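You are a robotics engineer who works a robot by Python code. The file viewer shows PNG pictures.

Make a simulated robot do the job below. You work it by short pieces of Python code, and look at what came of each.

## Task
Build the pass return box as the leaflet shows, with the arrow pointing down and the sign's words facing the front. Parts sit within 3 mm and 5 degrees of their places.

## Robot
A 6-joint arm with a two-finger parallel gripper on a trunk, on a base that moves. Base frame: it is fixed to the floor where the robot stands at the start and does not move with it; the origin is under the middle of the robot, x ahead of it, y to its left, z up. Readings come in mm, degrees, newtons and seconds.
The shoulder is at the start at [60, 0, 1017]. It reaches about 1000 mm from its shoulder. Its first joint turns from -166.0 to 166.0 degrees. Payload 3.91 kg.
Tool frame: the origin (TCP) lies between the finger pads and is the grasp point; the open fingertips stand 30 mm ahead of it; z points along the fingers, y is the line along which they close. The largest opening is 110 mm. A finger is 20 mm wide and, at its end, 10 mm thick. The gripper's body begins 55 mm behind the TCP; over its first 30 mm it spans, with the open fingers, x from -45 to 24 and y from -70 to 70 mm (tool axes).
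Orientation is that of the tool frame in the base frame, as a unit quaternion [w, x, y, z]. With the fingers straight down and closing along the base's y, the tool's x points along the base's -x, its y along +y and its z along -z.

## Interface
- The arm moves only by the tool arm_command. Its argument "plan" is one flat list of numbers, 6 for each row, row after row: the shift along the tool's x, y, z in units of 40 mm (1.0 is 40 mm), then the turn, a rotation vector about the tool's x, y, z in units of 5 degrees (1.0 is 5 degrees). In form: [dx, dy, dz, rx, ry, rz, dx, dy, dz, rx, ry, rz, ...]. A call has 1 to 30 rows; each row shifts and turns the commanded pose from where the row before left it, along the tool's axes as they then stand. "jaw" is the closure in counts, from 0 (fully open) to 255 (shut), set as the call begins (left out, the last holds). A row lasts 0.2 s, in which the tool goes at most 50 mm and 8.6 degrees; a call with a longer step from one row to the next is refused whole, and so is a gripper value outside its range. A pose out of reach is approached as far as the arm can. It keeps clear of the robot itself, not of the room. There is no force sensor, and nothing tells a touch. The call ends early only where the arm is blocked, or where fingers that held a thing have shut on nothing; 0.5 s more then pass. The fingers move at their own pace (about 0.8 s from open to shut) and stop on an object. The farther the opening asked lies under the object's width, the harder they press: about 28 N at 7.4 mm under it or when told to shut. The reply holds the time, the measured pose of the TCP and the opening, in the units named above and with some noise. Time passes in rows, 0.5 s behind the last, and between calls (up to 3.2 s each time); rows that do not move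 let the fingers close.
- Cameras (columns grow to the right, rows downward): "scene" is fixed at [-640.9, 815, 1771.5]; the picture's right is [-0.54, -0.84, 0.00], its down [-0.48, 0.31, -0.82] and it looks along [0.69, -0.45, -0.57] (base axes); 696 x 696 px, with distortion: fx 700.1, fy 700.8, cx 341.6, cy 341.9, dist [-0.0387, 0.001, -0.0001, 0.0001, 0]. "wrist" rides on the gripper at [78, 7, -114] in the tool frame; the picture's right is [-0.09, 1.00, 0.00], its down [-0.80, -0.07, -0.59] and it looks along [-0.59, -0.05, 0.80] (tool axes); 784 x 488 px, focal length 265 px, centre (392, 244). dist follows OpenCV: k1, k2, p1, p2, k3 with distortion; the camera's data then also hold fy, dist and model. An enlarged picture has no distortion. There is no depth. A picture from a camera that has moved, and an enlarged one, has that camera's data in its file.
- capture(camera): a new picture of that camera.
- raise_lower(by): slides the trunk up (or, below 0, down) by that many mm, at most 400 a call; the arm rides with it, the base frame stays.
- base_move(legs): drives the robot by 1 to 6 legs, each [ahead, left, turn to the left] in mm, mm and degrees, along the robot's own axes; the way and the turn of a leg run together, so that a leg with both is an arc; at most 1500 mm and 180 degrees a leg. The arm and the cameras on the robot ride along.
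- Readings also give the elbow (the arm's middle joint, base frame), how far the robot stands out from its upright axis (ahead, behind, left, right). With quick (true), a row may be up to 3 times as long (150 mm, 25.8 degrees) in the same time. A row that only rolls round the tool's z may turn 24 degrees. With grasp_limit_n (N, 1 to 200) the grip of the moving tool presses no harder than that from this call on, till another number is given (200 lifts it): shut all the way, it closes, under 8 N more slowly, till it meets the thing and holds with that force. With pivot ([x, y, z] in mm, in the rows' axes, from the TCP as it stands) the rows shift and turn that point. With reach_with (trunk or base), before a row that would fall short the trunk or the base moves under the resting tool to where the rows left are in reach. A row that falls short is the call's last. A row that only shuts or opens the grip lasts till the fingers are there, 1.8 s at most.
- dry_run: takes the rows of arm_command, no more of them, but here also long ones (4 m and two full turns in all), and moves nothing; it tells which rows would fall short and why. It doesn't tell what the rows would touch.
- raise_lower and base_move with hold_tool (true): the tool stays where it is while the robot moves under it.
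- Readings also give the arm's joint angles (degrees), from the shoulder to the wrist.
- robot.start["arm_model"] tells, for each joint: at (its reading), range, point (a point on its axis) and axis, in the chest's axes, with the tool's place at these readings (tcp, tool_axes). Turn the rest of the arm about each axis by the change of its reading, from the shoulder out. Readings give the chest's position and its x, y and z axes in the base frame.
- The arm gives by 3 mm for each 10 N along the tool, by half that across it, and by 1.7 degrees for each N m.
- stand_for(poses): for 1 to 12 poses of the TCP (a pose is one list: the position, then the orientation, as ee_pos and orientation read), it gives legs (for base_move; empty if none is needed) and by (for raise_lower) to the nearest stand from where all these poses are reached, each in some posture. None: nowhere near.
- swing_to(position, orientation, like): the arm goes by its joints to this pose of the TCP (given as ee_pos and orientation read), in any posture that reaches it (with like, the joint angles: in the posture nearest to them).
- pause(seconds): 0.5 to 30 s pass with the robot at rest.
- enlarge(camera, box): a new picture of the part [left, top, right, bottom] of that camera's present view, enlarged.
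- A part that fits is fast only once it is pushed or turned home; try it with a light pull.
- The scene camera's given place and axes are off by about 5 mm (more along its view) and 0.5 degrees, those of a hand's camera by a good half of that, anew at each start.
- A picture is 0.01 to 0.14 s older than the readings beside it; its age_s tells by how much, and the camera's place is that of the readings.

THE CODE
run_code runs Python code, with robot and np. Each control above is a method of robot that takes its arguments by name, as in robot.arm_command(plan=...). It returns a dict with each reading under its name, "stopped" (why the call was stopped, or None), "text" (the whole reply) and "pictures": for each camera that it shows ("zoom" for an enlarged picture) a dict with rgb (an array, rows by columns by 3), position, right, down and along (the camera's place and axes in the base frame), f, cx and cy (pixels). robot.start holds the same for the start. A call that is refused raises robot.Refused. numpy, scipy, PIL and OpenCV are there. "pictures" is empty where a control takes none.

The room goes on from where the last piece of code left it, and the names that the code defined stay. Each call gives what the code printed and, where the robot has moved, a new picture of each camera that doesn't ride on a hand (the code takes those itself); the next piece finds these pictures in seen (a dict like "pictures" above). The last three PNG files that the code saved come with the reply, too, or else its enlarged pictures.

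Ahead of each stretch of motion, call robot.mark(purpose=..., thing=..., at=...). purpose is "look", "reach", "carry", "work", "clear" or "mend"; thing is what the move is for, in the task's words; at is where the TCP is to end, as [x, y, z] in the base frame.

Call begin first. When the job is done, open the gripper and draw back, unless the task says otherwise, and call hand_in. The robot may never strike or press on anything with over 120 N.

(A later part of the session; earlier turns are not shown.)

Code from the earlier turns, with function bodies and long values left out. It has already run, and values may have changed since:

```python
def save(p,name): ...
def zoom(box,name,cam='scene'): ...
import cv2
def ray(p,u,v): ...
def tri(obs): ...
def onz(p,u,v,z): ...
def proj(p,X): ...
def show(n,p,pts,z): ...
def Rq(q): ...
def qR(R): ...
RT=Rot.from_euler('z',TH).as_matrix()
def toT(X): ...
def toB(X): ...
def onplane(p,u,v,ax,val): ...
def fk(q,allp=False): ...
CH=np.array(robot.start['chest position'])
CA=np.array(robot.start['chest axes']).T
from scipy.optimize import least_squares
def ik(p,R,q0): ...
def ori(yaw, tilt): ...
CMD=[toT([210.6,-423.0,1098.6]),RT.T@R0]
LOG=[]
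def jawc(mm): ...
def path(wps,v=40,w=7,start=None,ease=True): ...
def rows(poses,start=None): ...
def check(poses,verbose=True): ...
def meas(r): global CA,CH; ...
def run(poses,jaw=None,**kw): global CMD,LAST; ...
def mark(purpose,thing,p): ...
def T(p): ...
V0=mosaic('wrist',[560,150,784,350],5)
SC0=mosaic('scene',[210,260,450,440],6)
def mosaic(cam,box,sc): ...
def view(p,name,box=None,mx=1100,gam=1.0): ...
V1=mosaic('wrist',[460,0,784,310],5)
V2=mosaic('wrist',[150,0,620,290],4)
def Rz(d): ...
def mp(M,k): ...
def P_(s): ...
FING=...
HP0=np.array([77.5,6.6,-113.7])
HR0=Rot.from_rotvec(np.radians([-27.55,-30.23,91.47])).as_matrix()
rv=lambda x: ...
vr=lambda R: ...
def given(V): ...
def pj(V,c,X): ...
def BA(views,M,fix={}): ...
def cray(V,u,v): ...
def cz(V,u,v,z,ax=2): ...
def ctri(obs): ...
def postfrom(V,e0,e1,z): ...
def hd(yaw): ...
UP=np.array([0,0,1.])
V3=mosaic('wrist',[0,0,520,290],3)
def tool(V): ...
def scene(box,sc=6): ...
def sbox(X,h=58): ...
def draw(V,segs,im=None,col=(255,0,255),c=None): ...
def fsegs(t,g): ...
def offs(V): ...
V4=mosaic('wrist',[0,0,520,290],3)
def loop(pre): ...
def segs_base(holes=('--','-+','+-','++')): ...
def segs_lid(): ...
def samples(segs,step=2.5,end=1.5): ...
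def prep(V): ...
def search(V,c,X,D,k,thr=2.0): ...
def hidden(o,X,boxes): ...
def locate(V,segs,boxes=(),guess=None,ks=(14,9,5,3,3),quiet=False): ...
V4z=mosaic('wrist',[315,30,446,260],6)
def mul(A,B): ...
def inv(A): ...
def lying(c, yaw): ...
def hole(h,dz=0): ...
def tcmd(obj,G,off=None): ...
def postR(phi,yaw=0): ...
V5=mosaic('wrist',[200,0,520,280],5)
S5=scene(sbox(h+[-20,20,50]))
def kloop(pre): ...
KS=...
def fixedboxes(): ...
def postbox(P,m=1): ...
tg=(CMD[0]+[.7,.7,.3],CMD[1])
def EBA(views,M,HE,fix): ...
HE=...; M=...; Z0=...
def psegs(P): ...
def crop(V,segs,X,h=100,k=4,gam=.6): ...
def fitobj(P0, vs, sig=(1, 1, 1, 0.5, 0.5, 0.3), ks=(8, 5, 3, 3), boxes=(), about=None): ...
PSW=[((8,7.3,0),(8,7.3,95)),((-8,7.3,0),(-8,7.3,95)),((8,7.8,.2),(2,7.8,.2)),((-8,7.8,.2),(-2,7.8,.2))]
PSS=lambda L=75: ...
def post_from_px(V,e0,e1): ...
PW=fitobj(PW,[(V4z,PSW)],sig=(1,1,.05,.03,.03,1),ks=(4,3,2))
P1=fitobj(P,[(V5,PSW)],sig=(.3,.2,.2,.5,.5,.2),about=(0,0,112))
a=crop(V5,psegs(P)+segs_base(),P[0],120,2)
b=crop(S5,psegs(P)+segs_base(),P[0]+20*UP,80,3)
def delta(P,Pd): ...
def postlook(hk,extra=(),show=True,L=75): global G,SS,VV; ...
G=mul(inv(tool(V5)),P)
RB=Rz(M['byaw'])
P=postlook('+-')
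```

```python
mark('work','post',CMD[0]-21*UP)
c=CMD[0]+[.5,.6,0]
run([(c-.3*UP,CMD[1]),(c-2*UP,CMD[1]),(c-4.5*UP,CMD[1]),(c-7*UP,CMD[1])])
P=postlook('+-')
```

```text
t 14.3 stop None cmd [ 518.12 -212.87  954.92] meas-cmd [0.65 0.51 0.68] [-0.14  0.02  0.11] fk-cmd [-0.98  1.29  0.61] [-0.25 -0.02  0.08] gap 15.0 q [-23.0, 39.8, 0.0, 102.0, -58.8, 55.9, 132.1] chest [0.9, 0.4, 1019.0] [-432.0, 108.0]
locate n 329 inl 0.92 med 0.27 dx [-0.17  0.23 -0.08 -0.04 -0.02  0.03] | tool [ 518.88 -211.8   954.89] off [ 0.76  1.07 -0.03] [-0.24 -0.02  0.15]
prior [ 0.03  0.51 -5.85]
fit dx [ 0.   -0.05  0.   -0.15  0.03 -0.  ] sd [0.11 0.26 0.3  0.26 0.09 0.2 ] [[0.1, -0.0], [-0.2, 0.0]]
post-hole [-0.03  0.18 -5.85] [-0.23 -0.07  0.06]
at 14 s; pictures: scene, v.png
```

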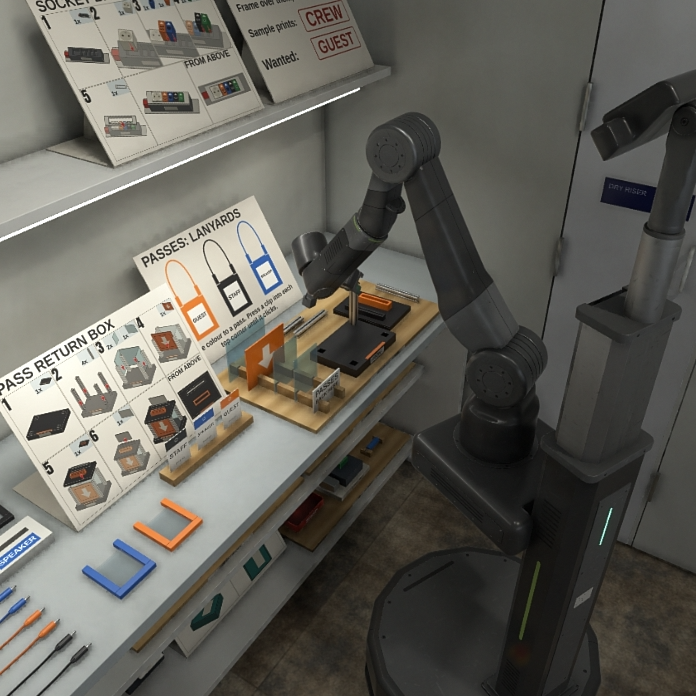

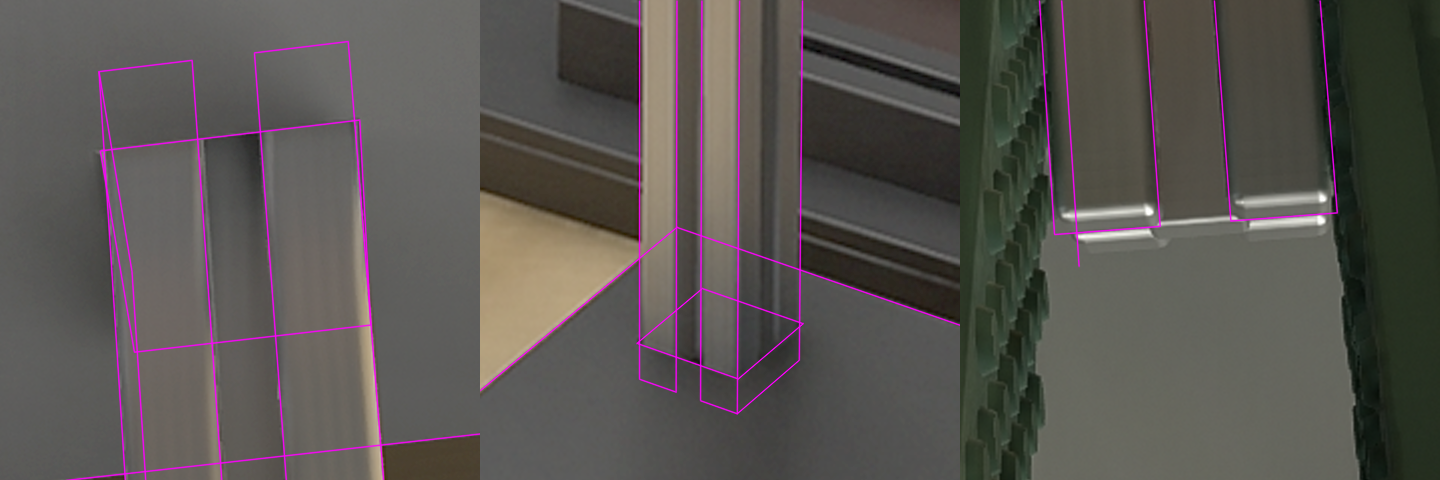

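```python
c=CMD[0].copy()
run([(c+[0,-.2,-4],CMD[1]),(c+[0,-.3,-9],CMD[1]),(c+[0,-.4,-13],CMD[1]),(c+[0,-.9,-15.5],CMD[1]),(c+[0,-1.3,-17],CMD[1])])
P=postlook('+-')
```

```text
t 15.5 stop None cmd [ 518.12 -214.17  937.92] meas-cmd [0.31 2.51 4.78] [-0.56  0.    0.05] fk-cmd [0.44 1.74 5.49] [-0.52 -0.09  0.13] gap 15.0 q [-22.8, 41.3, 0.0, 102.3, -60.3, 55.0, 134.1] chest [-0.2, 0.2, 1017.9] [-432.0, 108.0]
locate n 330 inl 0.92 med 0.31 dx [-0.57 -0.01  0.62  0.09 -0.02  0.07] | tool [ 518.89 -211.87  943.48] off [0.77 2.3  5.56] [-0.5  -0.1   0.15]
prior [  0.22  -0.12 -17.16]
fit dx [-0.02  0.   -0.    0.04  0.04 -0.  ] sd [0.11 0.26 0.3  0.28 0.11 0.2 ] [[0.1, -0.1], [-0.1, 0.0]]
post-hole [  0.11  -0.04 -17.16] [-0.29 -0.14  0.07]
at 16 s; pictures: scene, v.png
```

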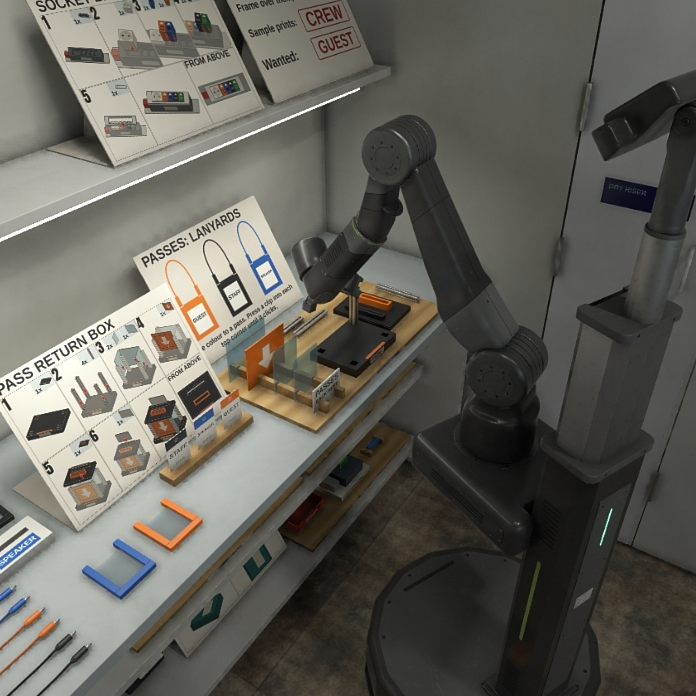

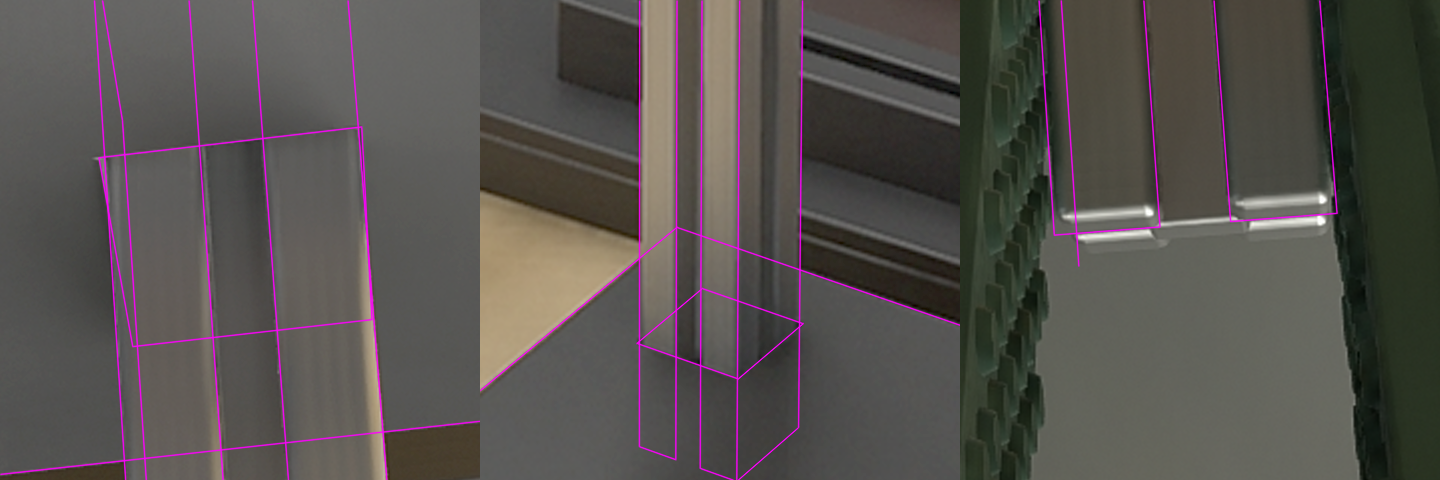

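```python
ims=[]
for hk in ('+-','--'):
    a,b=mp(M,'h'+hk+'-+'),mp(M,'h'+hk+'++')
    W=crop(V2,[(a-d*UP+.5*(b-a),b-d*UP) for d in (15,17,19,21)],hole(hk),50,6,.4);ims.append(W['rgb'])
view(np.hstack(ims),'v.png',mx=1300)
print(cz(V2,946,208,mp(M,'h+--+')[1],1)-mp(M,'h+--+'),cz(V2,607,182,mp(M,'h---+')[1],1)-mp(M,'h---+'))
```

```text
[  0.61   0.   -19.23] [ -0.49   0.   -18.77]
at 16 s; pictures: v.png
```

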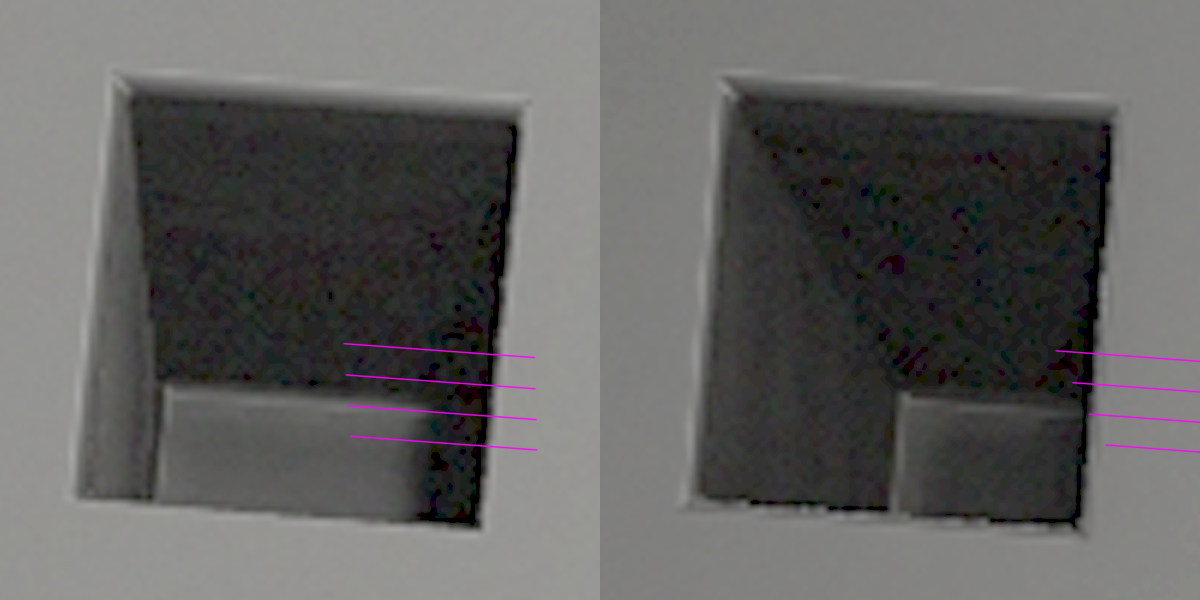

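```python
c=CMD[0].copy()
run([(c+[0,1,5],CMD[1]),(c+[0,1.5,7.5],CMD[1])])
P=postlook('+-')
def basecheck(S=None,boxes=()):
    S=S or scene(sbox([M['bU'],M['bV'],Z0+30]));B=(np.array([M['bU'],M['bV'],Z0+M['bH']]),np.eye(3))
    return fitobj(B,[(S,[(a-B[0],b-B[0]) for a,b in segs_base()])],sig=(2,2,2,1,1,1),boxes=boxes)
basecheck(boxes=[postbox(P)]);
```

```text
t 16.3 stop None cmd [ 518.12 -212.67  945.42] meas-cmd [1.62 0.75 0.28] [-0.36  0.08 -0.09] fk-cmd [-0.87  0.91  1.28] [-0.43 -0.04  0.16] gap 15.0 q [-22.9, 40.8, 0.0, 102.4, -59.9, 55.2, 133.6] chest [1.0, 0.5, 1017.5] [-432.0, 108.0]
locate n 333 inl 0.92 med 0.31 dx [-1.06  0.16  0.4   0.03 -0.1   0.13] | tool [ 518.62 -212.05  945.71] off [0.5  0.62 0.29] [-0.38 -0.1   0.14]
prior [ -0.06  -0.03 -14.97]
fit dx [-0.02  0.02 -0.    0.11  0.03  0.  ] sd [0.11 0.26 0.3  0.28 0.11 0.2 ] [[0.1, -0.1], [-0.1, 0.1]]
post-hole [ -0.14   0.21 -14.97] [-0.1  -0.15  0.06]
fit dx [-0.1   0.07  0.07 -0.02  0.02 -0.06] sd [0.7  1.17 0.92 0.09 0.11 0.1 ] [[-0.6, 0.4, -0.0, 0.1, 0.3, -0.2, -0.0, 0.2, 0.2, -0.2, 0.2, -0.5, 0.3, -0.3, 0.2, -0.3, 0.1, -0.9, 0.1, -0.4]]
at 16 s; pictures: scene, v.png
```

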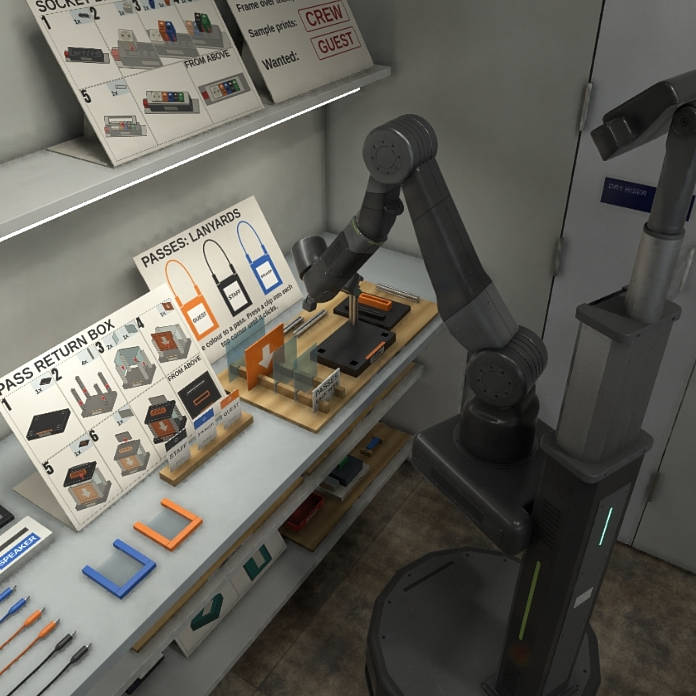

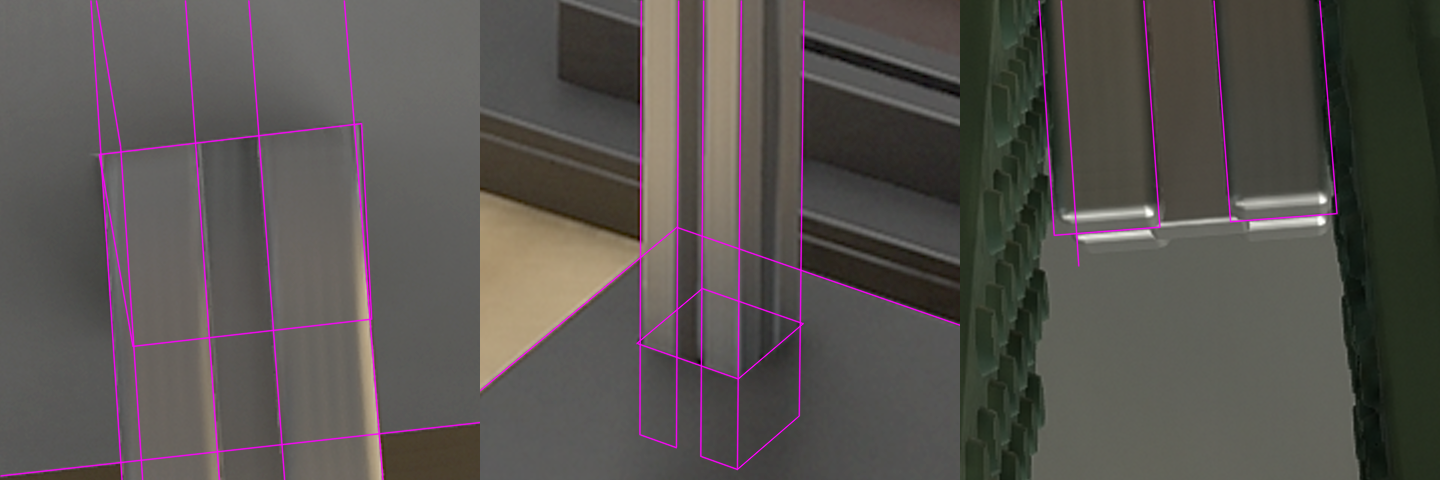

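```python
Rc=CMD[1];c=np.array([518.12,-212.9,961.6])
run([(c-9*UP,Rc),(c+.5*UP,Rc)])
P=postlook('+-',show=False)
```

```text
t 17.2 stop None cmd [ 518.12 -212.9   962.1 ] meas-cmd [-0.93  1.9   0.  ] [0.09 0.22 0.26] fk-cmd [-0.78  0.95  0.8 ] [0.03 0.19 0.1 ] gap 15.0 q [-23.0, 39.0, 0.0, 101.5, -57.7, 56.5, 130.4] chest [0.8, 0.7, 1017.6] [-432.0, 108.0]
locate n 328 inl 0.93 med 0.27 dx [ 0.1  -0.86  0.3  -0.   -0.06 -0.07] | tool [ 518.69 -211.36  962.17] off [0.57 1.54 0.07] [0.   0.14 0.18]
prior [-0.51  1.49  1.35]
fit dx [ 0.   -0.03 -0.13  0.14 -0.    0.  ] sd [0.1  0.27 0.22 0.2  0.09 0.19] [[0.2, -0.0, -0.1, -0.1], [-0.4, -0.1, -0.4]]
post-hole [-0.5   1.74  1.21] [0.31 0.06 0.1 ]
at 17 s; pictures: scene, 193_zoom.png, 194_zoom.png, 195_zoom.png
```

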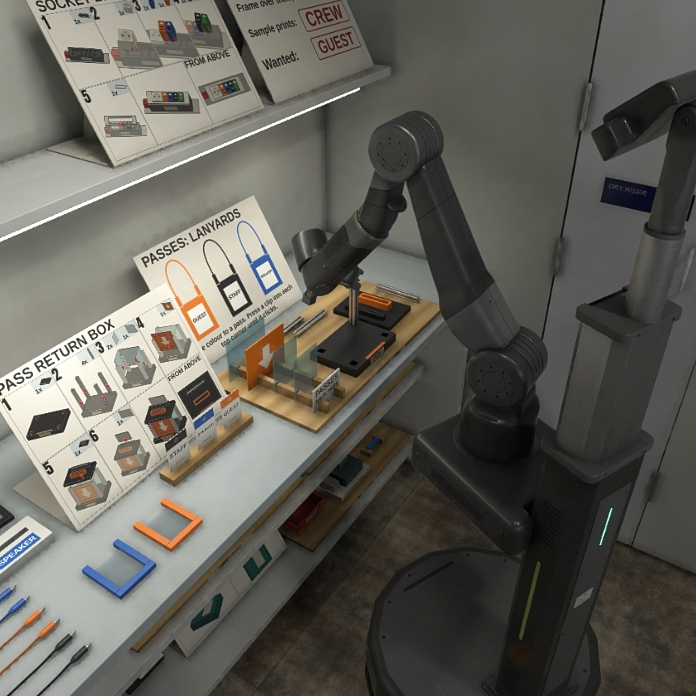

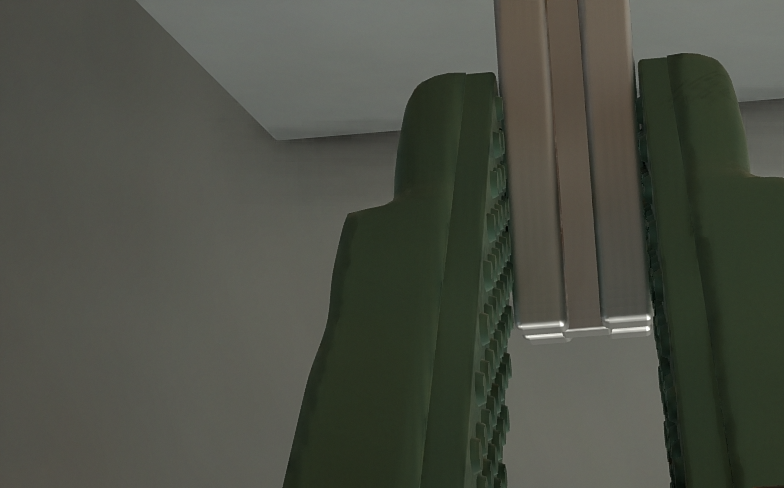

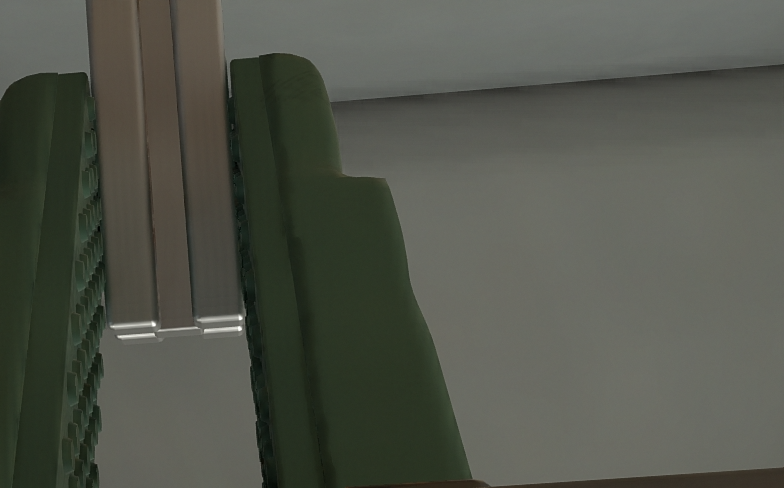

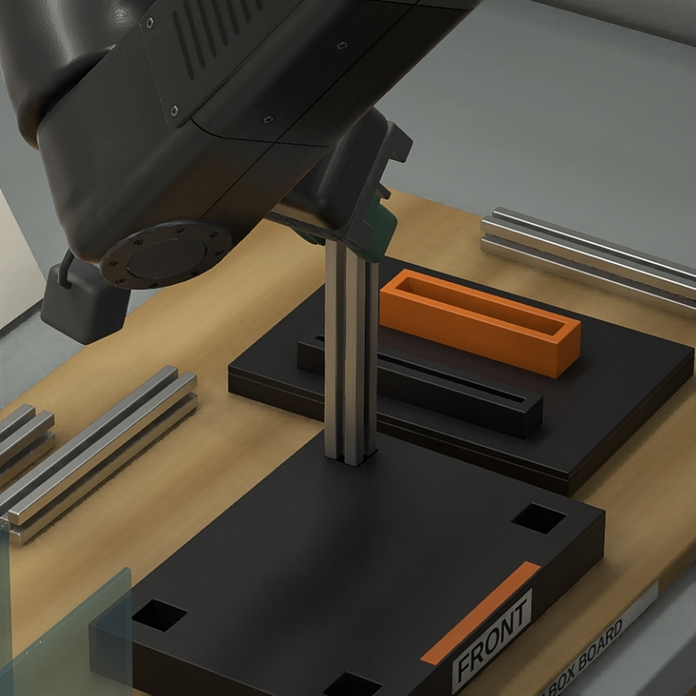

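```python
t=tool(VV);OD=(np.array([.75,.95,.1]),rv([-.25,0,.15]))
c=t[0]+[.5,-1.55,0]-OD[0];Rc=OD[1].T@t[1];print(c)
run([(c,Rc),(c-1*UP,Rc),(c-3*UP,Rc),(c-6*UP,Rc)])
P=postlook('+-')
```

```text
[ 518.44 -213.86  962.07]
t 18.4 stop None cmd [ 518.44 -213.86  956.07] meas-cmd [ 0.13  1.04 -1.17] [-0.29  0.2   0.01] fk-cmd [-0.87  0.7   0.87] [-0.32  0.06  0.05] gap 15.0 q [-22.8, 39.7, 0.0, 101.7, -58.4, 56.0, 131.3] chest [1.0, 0.6, 1017.6] [-432.0, 108.0]
locate n 331 inl 0.92 med 0.28 dx [ 0.18 -0.17  1.07 -0.03 -0.11  0.09] | tool [ 519.32 -212.77  955.72] off [ 0.89  1.09 -0.35] [-0.28  0.08  0.1 ]
prior [-0.07  0.01 -5.09]
fit dx [-0.    0.    0.    0.06 -0.02  0.  ] sd [0.11 0.27 0.3  0.26 0.1  0.2 ] [[0.1, -0.1], [-0.3, 0.2]]
post-hole [-0.04  0.13 -5.09] [0.19 0.12 0.05]
at 18 s; pictures: scene, v.png
```

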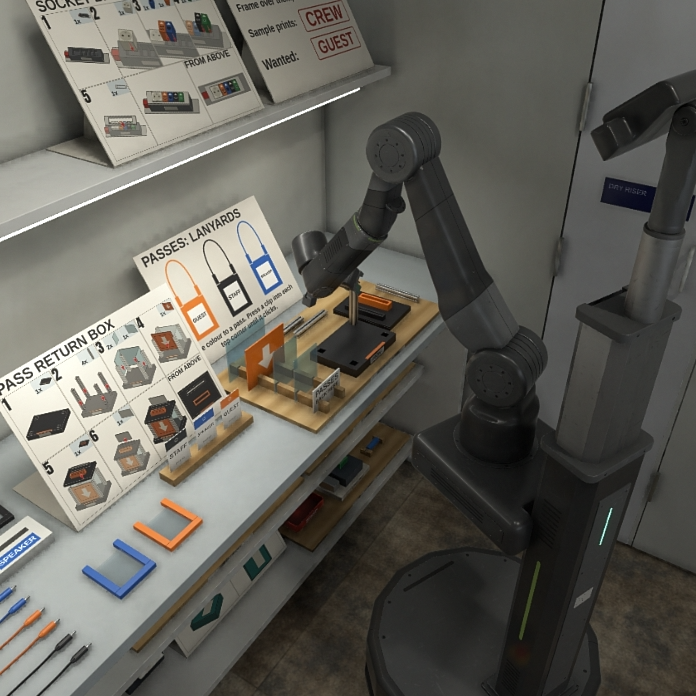

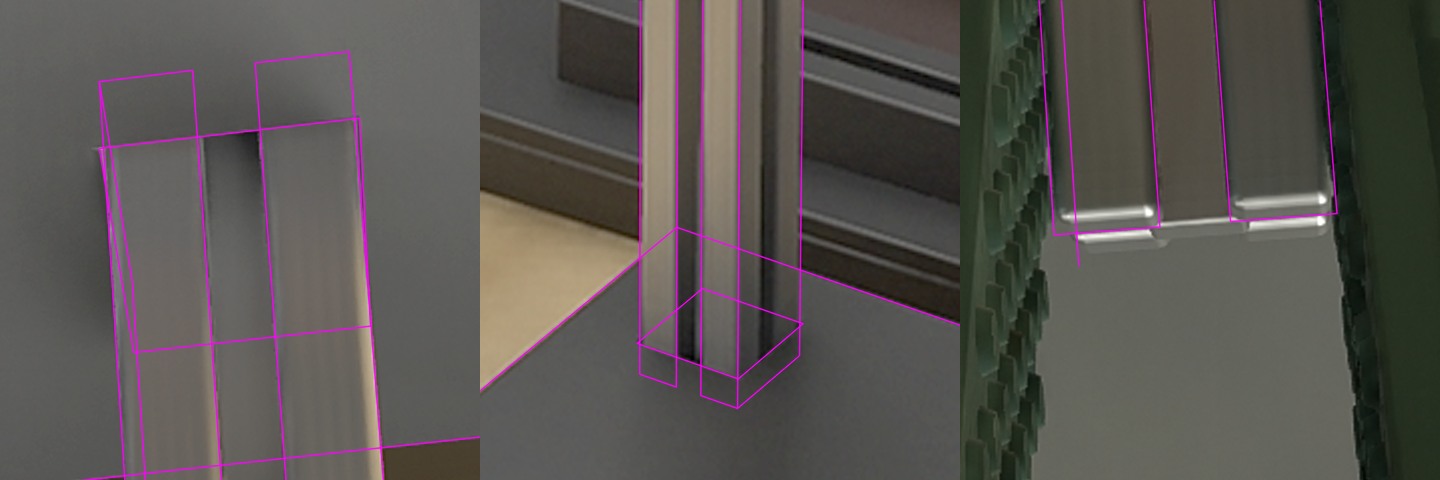

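```python
c=CMD[0].copy();Rc=CMD[1]
run([(c+[0,0,-5],Rc),(c+[0,0.1,-10],Rc),(c+[0,-.2,-14],Rc),(c+[0,-1.2,-18],Rc),(c+[0,-2.2,-22],Rc)])
P=postlook('+-')
if P[0][2]-hole('+-')[2]<-16.5:
    run([(c+[0,-.6,-15],Rc),(c+[0,0.1,-10.8],Rc)])
    P=postlook('+-');basecheck(boxes=[postbox(P)]);
```

```text
t 19.9 stop None cmd [ 518.44 -216.06  934.07] meas-cmd [-1.09  3.68  9.63] [-1.36 -0.14  0.16] fk-cmd [0.71 2.9  8.54] [-1.21 -0.02  0.13] gap 15.0 q [-22.8, 41.6, 0.0, 102.2, -60.7, 55.3, 134.3] chest [-1.0, 1.2, 1017.6] [-432.0, 108.0]
locate n 327 inl 0.91 med 0.31 dx [ 0.83 -0.38 -0.13  0.1   0.01 -0.08] | tool [ 519.06 -212.12  943.12] off [0.63 3.94 9.05] [-1.22 -0.14  0.13]
prior [  0.18  -1.41 -17.34]
fit dx [-0.01  0.12 -0.    0.47  0.05  0.01] sd [0.11 0.26 0.3  0.28 0.11 0.2 ] [[0.1, -0.2], [-0.2, 0.2]]
post-hole [  0.07  -0.39 -17.35] [-0.34 -0.03  0.09]
t 20.6 stop None cmd [ 518.44 -213.76  945.27] meas-cmd [ 0.71 -0.96 -0.67] [-0.59  0.18  0.06] fk-cmd [-0.58  0.59  0.22] [-0.55  0.05  0.18] gap 15.0 q [-22.7, 41.0, 0.0, 102.2, -59.8, 55.1, 133.2] chest [1.6, 0.7, 1016.1] [-432.0, 108.0]
locate n 335 inl 0.92 med 0.27 dx [-0.89  1.16  0.22  0.09 -0.11 -0.  ] | tool [ 519.17 -213.75  944.24] off [ 0.73  0.01 -1.03] [-0.52  0.04  0.12]
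prior [ -0.12  -1.5  -16.48]
fit dx [-0.02  0.17  0.    0.59 -0.02  0.01] sd [0.11 0.26 0.3  0.28 0.11 0.2 ] [[0.1, -0.2], [0.1, 0.3]]
post-hole [ -0.11  -0.17 -16.48] [0.49 0.08 0.08]
fit dx [-0.09  0.07  0.07 -0.02  0.02 -0.06] sd [0.7  1.17 0.92 0.09 0.11 0.1 ] [[-0.6, 0.4, -0.0, 0.1, 0.3, -0.1, -0.0, 0.2, 0.2, -0.2, 0.2, -0.5, 0.4, -0.3, 0.2, -0.3, 0.1, -0.9, 0.1, -0.4]]
at 21 s; pictures: scene, v.png
```

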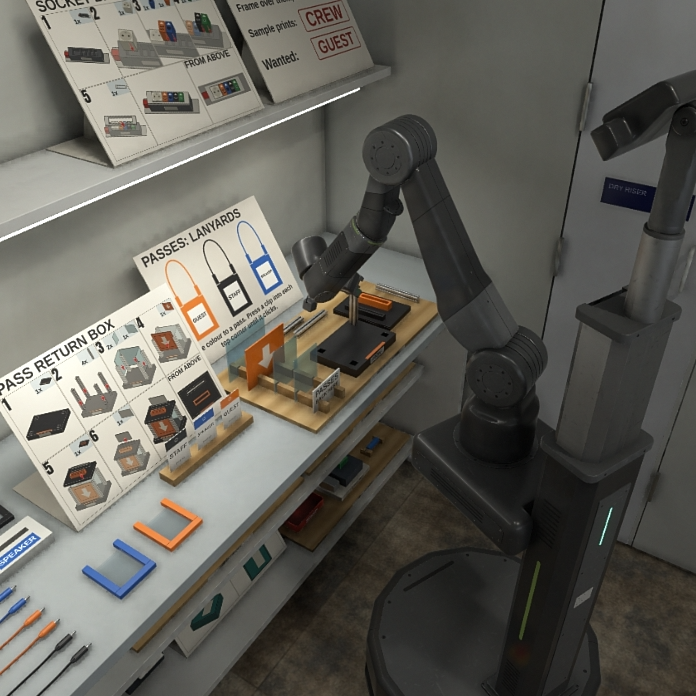

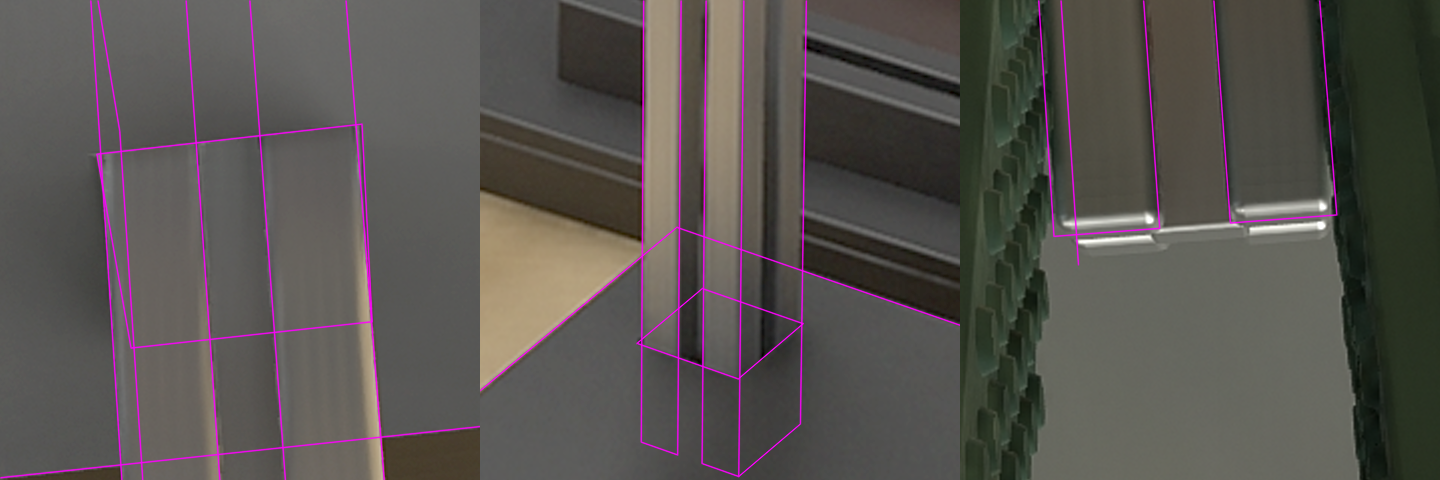

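```python
run([(CMD[0]+[0,.7,1.2],CMD[1])])
P=postlook('+-');basecheck(boxes=[postbox(P)]);
```

```text
t 21.1 stop None cmd [ 518.44 -213.06  946.47] meas-cmd [0.91 0.99 0.53] [-0.68  0.13  0.08] fk-cmd [-1.04  0.23  0.99] [-0.7   0.08  0.12] gap 15.0 q [-22.8, 40.8, 0.0, 102.2, -59.7, 55.4, 133.1] chest [1.6, 0.7, 1016.5] [-432.0, 108.0]
locate n 329 inl 0.91 med 0.3 dx [-1.33 -0.44 -0.05 -0.01 -0.02  0.01] | tool [ 519.01 -212.94  946.67] off [0.57 0.12 0.2 ] [-0.68  0.05  0.14]
prior [ -0.3   -1.03 -13.99]
fit dx [-0.02  0.12  0.    0.45 -0.07  0.01] sd [0.11 0.26 0.3  0.27 0.11 0.2 ] [[0.1, -0.2], [0.0, 0.2]]
post-hole [ -0.18  -0.04 -13.99] [0.19 0.04 0.1 ]
fit dx [-0.1   0.08  0.07 -0.02  0.02 -0.06] sd [0.7  1.17 0.92 0.09 0.11 0.1 ] [[-0.6, 0.4, -0.0, 0.1, 0.3, -0.2, -0.0, 0.1, 0.2, -0.2, 0.2, -0.5, 0.4, -0.3, 0.2, -0.3, 0.1, -0.9, 0.1, -0.4]]
at 21 s; pictures: scene, v.png
```

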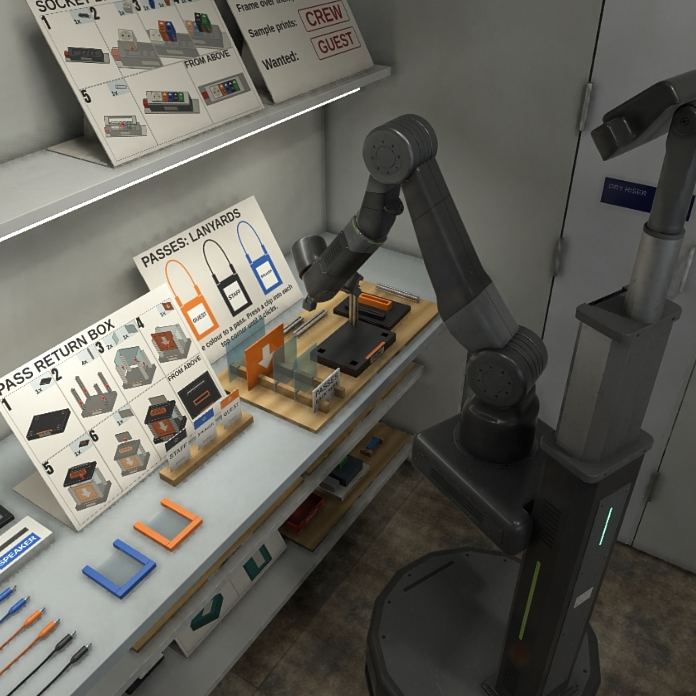

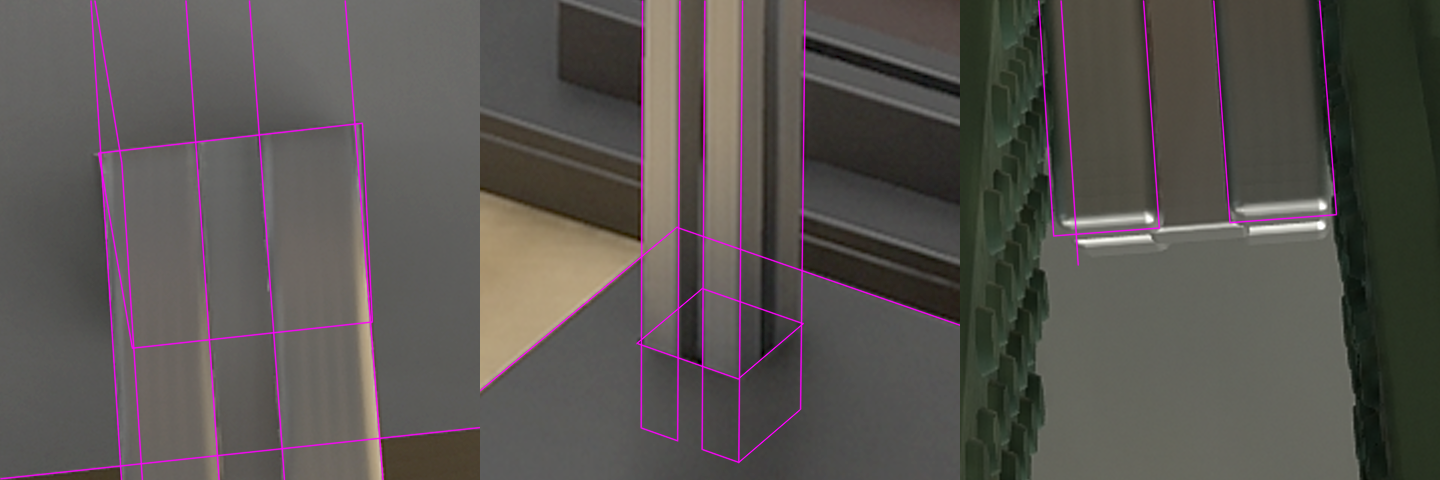

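```python
for cm,r in LOG[5:]:
    ca=np.array(r['chest axes']).T;pf,Rf=fk(r['joint angles']);pl=CA.T@(pf-CH);pw=toT(np.array(r['chest position'])+ca@pl)
    print(r['clock'],cm[0],r['chest position'],r['chest axes'][0],r['chest axes'][1][2],r['robot x, y, heading'],r['elbow'],pw-cm[0])
view(SS,'v.png',mx=300)
```

```text
12.6 [ 517.96 -212.3   969.29] [0.8, 0.3, 1019.0] [1.0, 0.0, -0.0011] -0.0005 [2.9, 0.7, -0.1] [270.4, 89.5, 1389.2] [1.08 1.68 2.65]
13.3 [ 517.62 -213.47  961.92] [0.9, 0.4, 1019.0] [1.0, 0.0, -0.0011] -0.0006 [2.9, 0.7, -0.1] [274.3, 91.1, 1380.7] [0.69 1.71 2.03]
14.3 [ 518.12 -212.87  954.92] [0.9, 0.4, 1019.0] [1.0, 0.0, -0.0012] -0.0006 [2.9, 0.7, -0.1] [277.0, 91.1, 1380.0] [0.78 2.47 1.81]
15.5 [ 518.12 -214.17  937.92] [-0.2, 0.2, 1017.9] [1.0, 0.0001, 0.0] -0.0007 [2.9, 0.7, -0.1] [285.5, 97.3, 1375.8] [1.18 3.17 6.25]
16.3 [ 518.12 -212.67  945.42] [1.0, 0.5, 1017.5] [1.0, -0.0001, -0.0011] -0.0004 [2.9, 0.7, -0.1] [284.1, 94.1, 1375.3] [0.99 2.09 1.04]
17.2 [ 518.12 -212.9   962.1 ] [0.8, 0.7, 1017.6] [1.0, 0.0001, -0.001] -0.0005 [2.9, 0.7, -0.1] [274.3, 91.3, 1384.1] [1.06 2.51 0.71]
18.4 [ 518.44 -213.86  956.07] [1.0, 0.6, 1017.6] [1.0, 0.0, -0.0012] -0.0005 [2.9, 0.7, -0.1] [278.9, 90.5, 1379.8] [1.07 2.03 0.67]
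19.9 [ 518.44 -216.06  934.07] [-1.0, 1.2, 1017.6] [1.0, 0.0, 0.0007] -0.0006 [2.9, 0.7, -0.1] [290.4, 98.2, 1374.1] [1.16 5.51 9.4 ]
20.6 [ 518.44 -213.76  945.27] [1.6, 0.7, 1016.1] [1.0, -0.0002, -0.0013] -0.0004 [2.9, 0.7, -0.1] [285.1, 92.1, 1373.3] [ 1.88  1.65 -1.53]
21.1 [ 518.44 -213.06  946.47] [1.6, 0.7, 1016.5] [1.0, -0.0001, -0.0012] -0.0004 [2.9, 0.7, -0.1] [285.1, 91.8, 1374.1] [ 1.45  1.35 -0.31]
at 21 s; pictures: v.png
```

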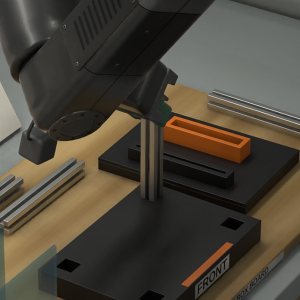

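```python
c=CMD[0].copy();Rc=CMD[1]
run([(c+[.2,-.3,8],Rc),(c+[.3,-.6,15.3],Rc)])
P=postlook('+-');G=mul(inv(tool(VV)),P)
```

```text
t 22.0 stop None cmd [ 518.74 -213.66  961.77] meas-cmd [-0.52  0.78  1.03] [-0.23  0.11  0.05] fk-cmd [-0.59  0.95  0.93] [-0.16  0.09  0.04] gap 15.0 q [-22.9, 39.1, 0.0, 101.3, -57.6, 56.5, 130.2] chest [1.4, 1.0, 1016.5] [-432.0, 108.0]
locate n 327 inl 0.92 med 0.26 dx [-0.17  0.52 -0.66  0.09 -0.04  0.05] | tool [ 519.75 -212.33  962.15] off [1.01 1.33 0.38] [-0.17  0.04  0.13]
prior [0.46 0.69 1.3 ]
fit dx [-0.02 -0.01 -0.26  0.43 -0.07 -0.03] sd [0.11 0.27 0.22 0.2  0.09 0.19] [[0.3, -0.1, 0.0, 0.1], [-0.5, -0.4, 0.0]]
post-hole [0.57 1.53 1.04] [0.68 0.03 0.04]
at 22 s; pictures: scene, v.png
```

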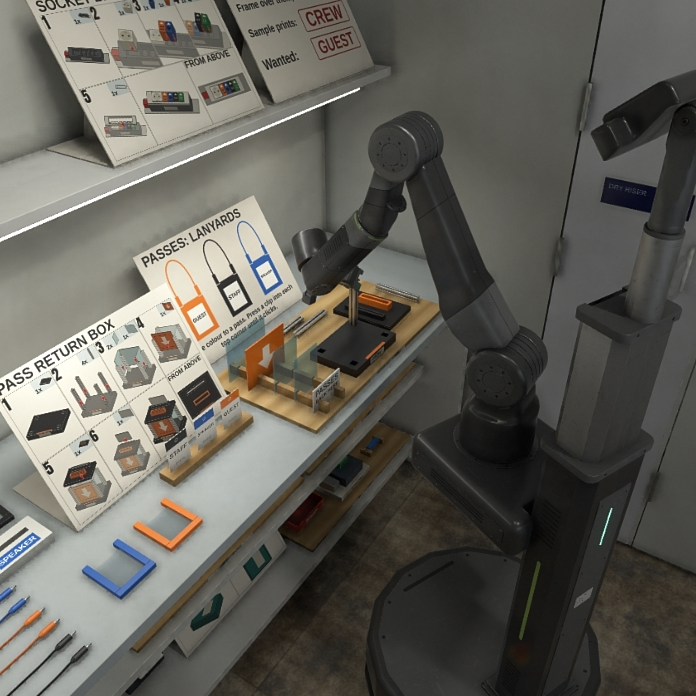

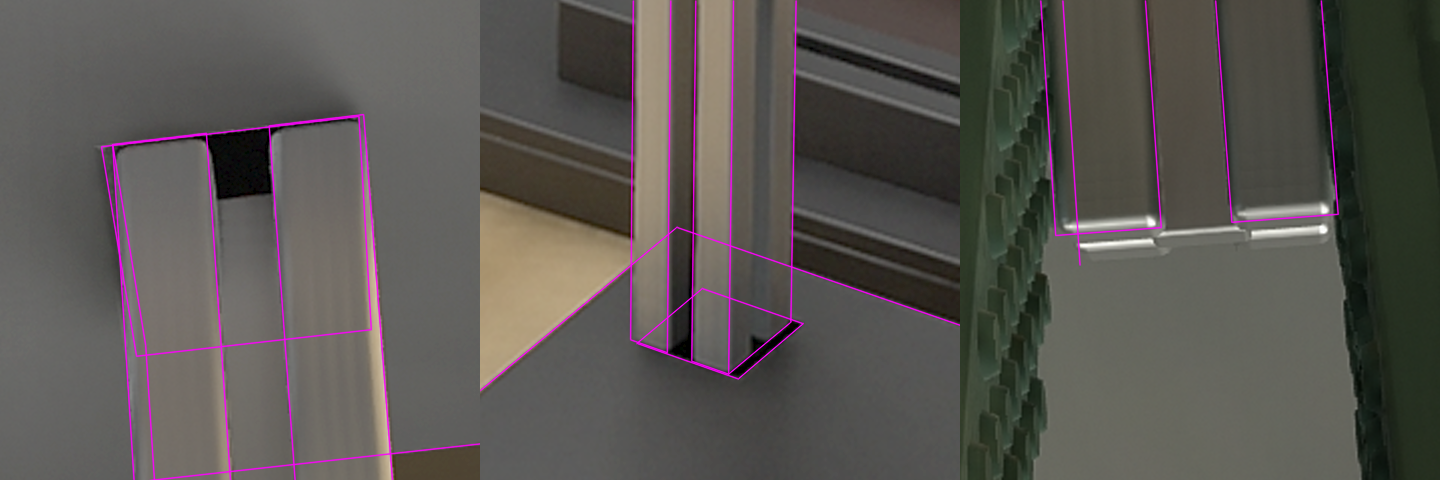

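```python
Pa=fitobj(P,[(VV,PSW[:2]),(SS,PSS()[:2])],sig=(.3,.3,.3,1,1,.2),about=(0,0,112));print(Pa[0]-hole('+-'),vr(Pa[1]@RB.T))
Pb=fitobj((P[0]+.4*UP,P[1]),[(VV,PSW)],sig=(.3,.2,.02,1,1,.2),about=(0,0,112));print(Pb[0]-hole('+-'),vr(Pb[1]@RB.T))
```

```text
fit dx [-0.01 -0.05 -0.   -0.12 -0.01 -0.01] sd [0.11 0.28 0.3  0.28 0.09 0.2 ] [[0.3, -0.2], [-0.2, -0.1]]
[0.58 1.24 1.04] [0.56 0.02 0.04]
fit dx [ 0.    0.    0.    0.22 -0.02 -0.01] sd [0.11 0.2  0.02 0.11 0.09 0.19] [[0.1, -0.1, 0.0, 0.0]]
[0.61 1.96 1.45] [0.9  0.02 0.04]
at 22 s; pictures: none, as the robot has not moved
```

```python
t=tool(VV);OD=(np.array([.85,1.05,0.]),rv([-.33,0.04,.12]))
c=t[0]+[-.55,-1.45,0]-OD[0];Rc=OD[1].T@t[1];print(c)
run([(c,Rc),(c-1*UP,Rc),(c-3*UP,Rc),(c-6*UP,Rc)])
P=postlook('+-')
if P[0][2]-hole('+-')[2]<-4:
    c,Rc=delta(P,(hole('+-',-17),RB))
    run([(c+[0,0,7],Rc),(c+[0,0,2],Rc),(c+[0,-.4,-2],Rc),(c+[0,-1.3,-6],Rc),(c+[0,-2.1,-9.5],Rc)])
    P=postlook('+-')
    run([(c+[0,-.7,-3],Rc),(c+[0,0,1.0],Rc)])
    P=postlook('+-')
    LAST=robot.pause(seconds=1);meas(LAST)
    P=postlook('+-')
```

```text
[ 518.35 -214.83  962.15]
t 23.1 stop None cmd [ 518.35 -214.83  956.15] meas-cmd [ 0.77  0.78 -0.55] [-0.45  0.2   0.  ] fk-cmd [-0.87  0.8   0.99] [-0.54  0.06  0.01] gap 15.0 q [-22.7, 39.7, 0.0, 101.7, -58.5, 56.0, 131.3] chest [1.5, 0.9, 1016.5] [-432.0, 108.0]
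locate n 328 inl 0.92 med 0.26 dx [-0.81  0.41  0.56  0.   -0.1   0.08] | tool [ 519.02 -213.6   955.92] off [ 0.67  1.23 -0.23] [-0.48  0.07  0.1 ]
prior [-0.23 -0.08 -5.14]
fit dx [-0.    0.02  0.    0.11 -0.02  0.  ] sd [0.11 0.26 0.3  0.26 0.1  0.2 ] [[0.1, -0.2], [-0.1, 0.1]]
post-hole [-0.19  0.15 -5.14] [0.63 0.04 0.03]
t 24.4 stop None cmd [ 518.46 -215.69  934.57] meas-cmd [0.45 4.36 8.53] [-0.6   0.04  0.02] fk-cmd [-0.26  1.95  8.11] [-0.61  0.05  0.09] gap 15.0 q [-22.7, 41.5, 0.0, 102.3, -60.6, 55.2, 134.2] chest [-1.3, -0.2, 1017.6] [-432.0, 108.0]
locate n 337 inl 0.91 med 0.3 dx [-1.56 -0.81  0.16  0.1  -0.03  0.06] | tool [ 518.95 -212.33  943.04] off [0.49 3.36 8.47] [-0.58 -0.07  0.16]
prior [  0.11  -0.41 -17.75]
fit dx [-0.01  0.05 -0.    0.2   0.02  0.01] sd [0.11 0.26 0.3  0.28 0.11 0.2 ] [[0.1, -0.1], [-0.3, 0.2]]
post-hole [  0.06   0.02 -17.75] [-0.01 -0.09  0.06]
t 25.8 stop None cmd [ 518.46 -213.59  945.07] meas-cmd [-0.13  1.2  -0.47] [-0.44  0.27 -0.01] fk-cmd [-0.87  1.29  0.49] [-0.41  0.12 -0.01] gap 15.0 q [-22.9, 41.1, 0.0, 102.2, -59.9, 55.5, 133.6] chest [0.8, -0.5, 1018.3] [-432.0, 108.0]
locate n 330 inl 0.92 med 0.31 dx [-0.33  0.1  -0.23  0.08 -0.07  0.02] | tool [ 519.17 -212.76  944.71] off [ 0.71  0.83 -0.36] [-0.33  0.14  0.09]
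prior [ -0.16  -0.29 -16.18]
fit dx [-0.01  0.05  0.    0.19  0.    0.  ] sd [0.11 0.26 0.3  0.28 0.11 0.2 ] [[0.1, -0.1], [-0.1, 0.1]]
post-hole [ -0.18   0.13 -16.17] [ 0.23  0.1  -0.01]
t 26.8 stop None cmd [ 518.46 -213.59  945.07] meas-cmd [-0.27  1.37 -0.47] [-0.44  0.27 -0.01] fk-cmd [-1.11  1.42  0.12] [-0.4   0.17  0.13] gap 15.0 q [-22.9, 41.1, 0.0, 102.3, -60.0, 55.4, 133.6] chest [0.8, -0.5, 1018.3] [-432.0, 108.0]
locate n 330 inl 0.91 med 0.29 dx [-0.34  0.23 -0.34  0.03 -0.09  0.04] | tool [ 519.06 -212.45  944.75] off [ 0.6   1.13 -0.32] [-0.38  0.12  0.13]
prior [ -0.21  -0.09 -16.11]
fit dx [-0.01  0.03  0.    0.15 -0.02  0.  ] sd [0.11 0.26 0.3  0.28 0.11 0.2 ] [[0.1, -0.1], [-0.1, 0.1]]
post-hole [ -0.18   0.23 -16.11] [0.15 0.05 0.03]
at 27 s; pictures: scene, v.png
```

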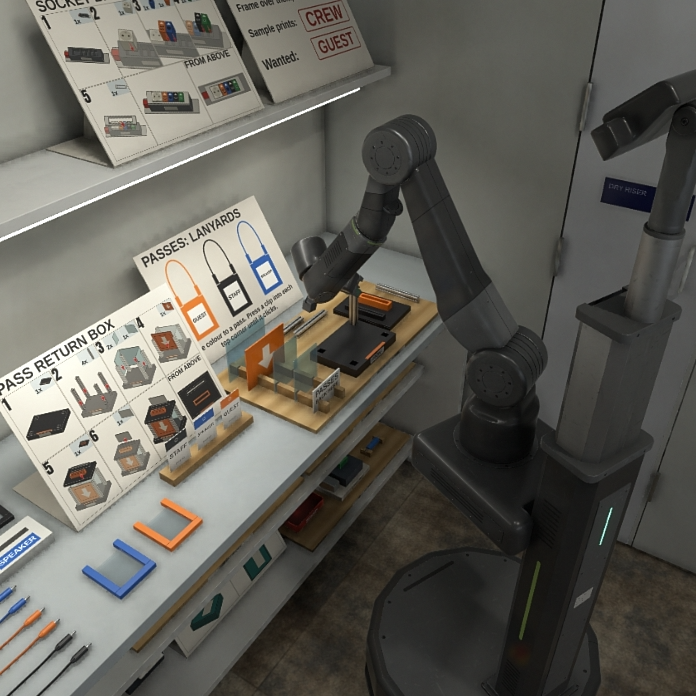

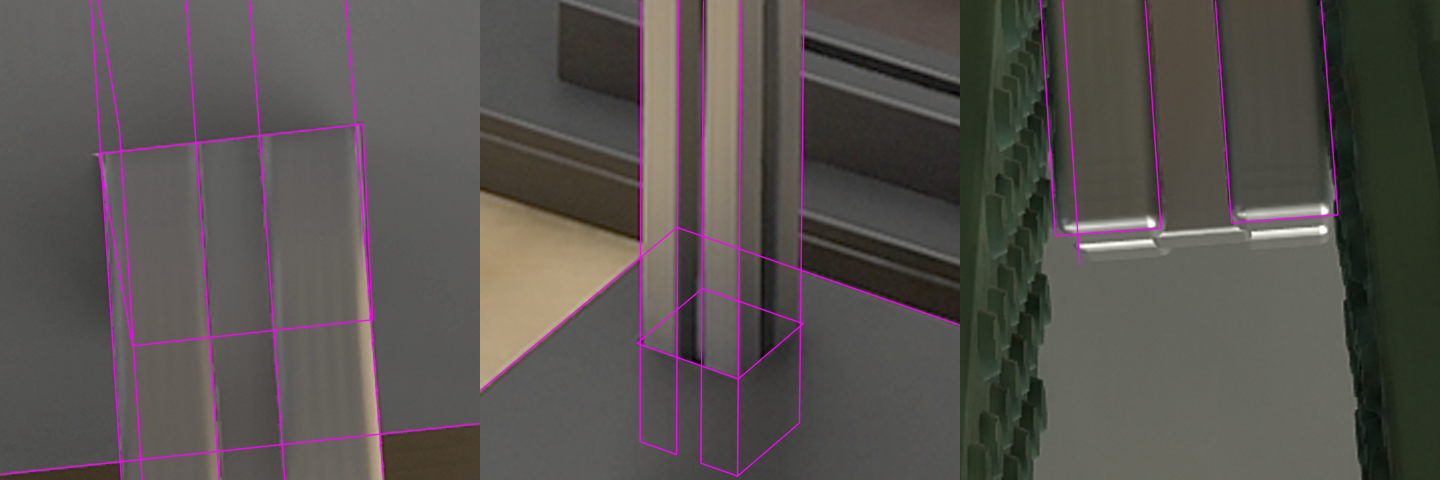

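```python
run([(c+[0,-.4,-2],Rc),(c+[0,-1.1,-5],Rc),(c+[0,-1.1,-5],Rc),(c+[0,-.2,-.7],Rc)])
mark('clear','post',CMD[0]+[0,15,50])
run([tuple(CMD)],jaw=34)
P4=postfrom(V2,[(637,995),(632,1049)],[(1121,1053),(1114,1110)],Z0+15.7)
g=P4[0]+3*hd(P4[1]);g[2]=Z0+29.6
pre=g+30*UP-12*hd(P4[1])-[1,1,0]
c=CMD[0].copy()
ps=path([(c+[0,6,45],ori(89,-42)),(c+[-15,-40,75],ori(75,-22)),(pre+[15,45,90],ori(22,27)),(pre,ori(P4[1],45))]);check(ps)
view(scene(sbox(hole('+-',50))),'s.png',mx=500)
```

```text
t 27.9 stop None cmd [ 518.46 -213.79  943.37] meas-cmd [ 0.4   1.6  -0.27] [-0.32  0.15  0.21] fk-cmd [-0.91  1.16  1.46] [-0.26 -0.    0.06] gap 15.0 q [-22.8, 41.1, 0.0, 102.3, -60.0, 55.2, 133.7] chest [0.8, -0.5, 1018.1] [-432.0, 108.0]
t 29.4 stop None cmd [ 518.46 -213.79  943.37] meas-cmd [1.44 1.25 0.53] [-0.28  0.29  0.15] fk-cmd [-1.05  1.08  0.84] [-0.21  0.26  0.06] gap 34.5 q [-22.8, 41.2, 0.0, 102.2, -59.8, 55.3, 133.4] chest [0.6, -0.3, 1018.3] [-432.0, 108.0]
[ 450.73 -446.08  827.5 ] [ 579.28 -448.15  827.5 ] len 128.56 w 14.5 15.02 yaw -0.92
[ 518. -210.  964.] [-23.  39.   0. 101. -57.  56. 129.] 0.0
[ 518. -210.  996.] [-23.  35.   0.  98. -48.  59. 121.] 0.0
[ 514. -221. 1008.] [-20.  33.   0.  94. -40.  61. 115.] 0.0
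[ 510. -235. 1015.] [-17.  33.   0.  91. -33.  62. 110.] 0.0
[ 505. -250. 1018.] [-14.  33.   0.  88. -26.  64. 106.] 0.0
[ 500. -265. 1018.] [-10.  32.   0.  86. -20.  64. 103.] 0.0
[ 495. -280. 1016.] [ -6.  33.   0.  84. -15.  64. 102.] 0.0
[ 490. -295. 1013.] [ -3.  33.   0.  82.  -9.  64. 100.] 0.0
[ 486. -310. 1009.] [  1.  34.   0.  81.  -4.  64. 100.] 0.0
[ 481. -324. 1005.] [ 4. 34.  0. 80.  1. 64. 99.] 0.0
[ 477. -338.  999.] [ 8. 35.  0. 79.  6. 63. 99.] 0.0
[ 472. -351.  993.] [11. 36.  0. 78. 11. 63. 98.] 0.0
[ 468. -365.  986.] [14. 37.  0. 78. 16. 62. 98.] 0.0
[ 463. -378.  978.] [17. 37.  0. 77. 21. 60. 98.] 0.0
[ 459. -391.  969.] [20. 38.  0. 77. 26. 58. 97.] 0.0
[ 455. -404.  960.] [23. 39.  0. 78. 31. 56. 96.] 0.0
[ 451. -416.  944.] [25. 41.  0. 79. 38. 52. 93.] 0.0
[ 448. -427.  923.] [28. 43.  0. 81. 45. 48. 89.] 0.0
[ 444. -436.  899.] [30. 45.  0. 82. 54. 44. 83.] 0.0
[ 442. -443.  881.] [32. 47.  0. 83. 62. 41. 77.] 0.0
[ 441. -447.  871.] [33. 49.  0. 83. 66. 40. 74.] 0.0
21 every row is in reach
at 29 s; pictures: scene, s.png
```

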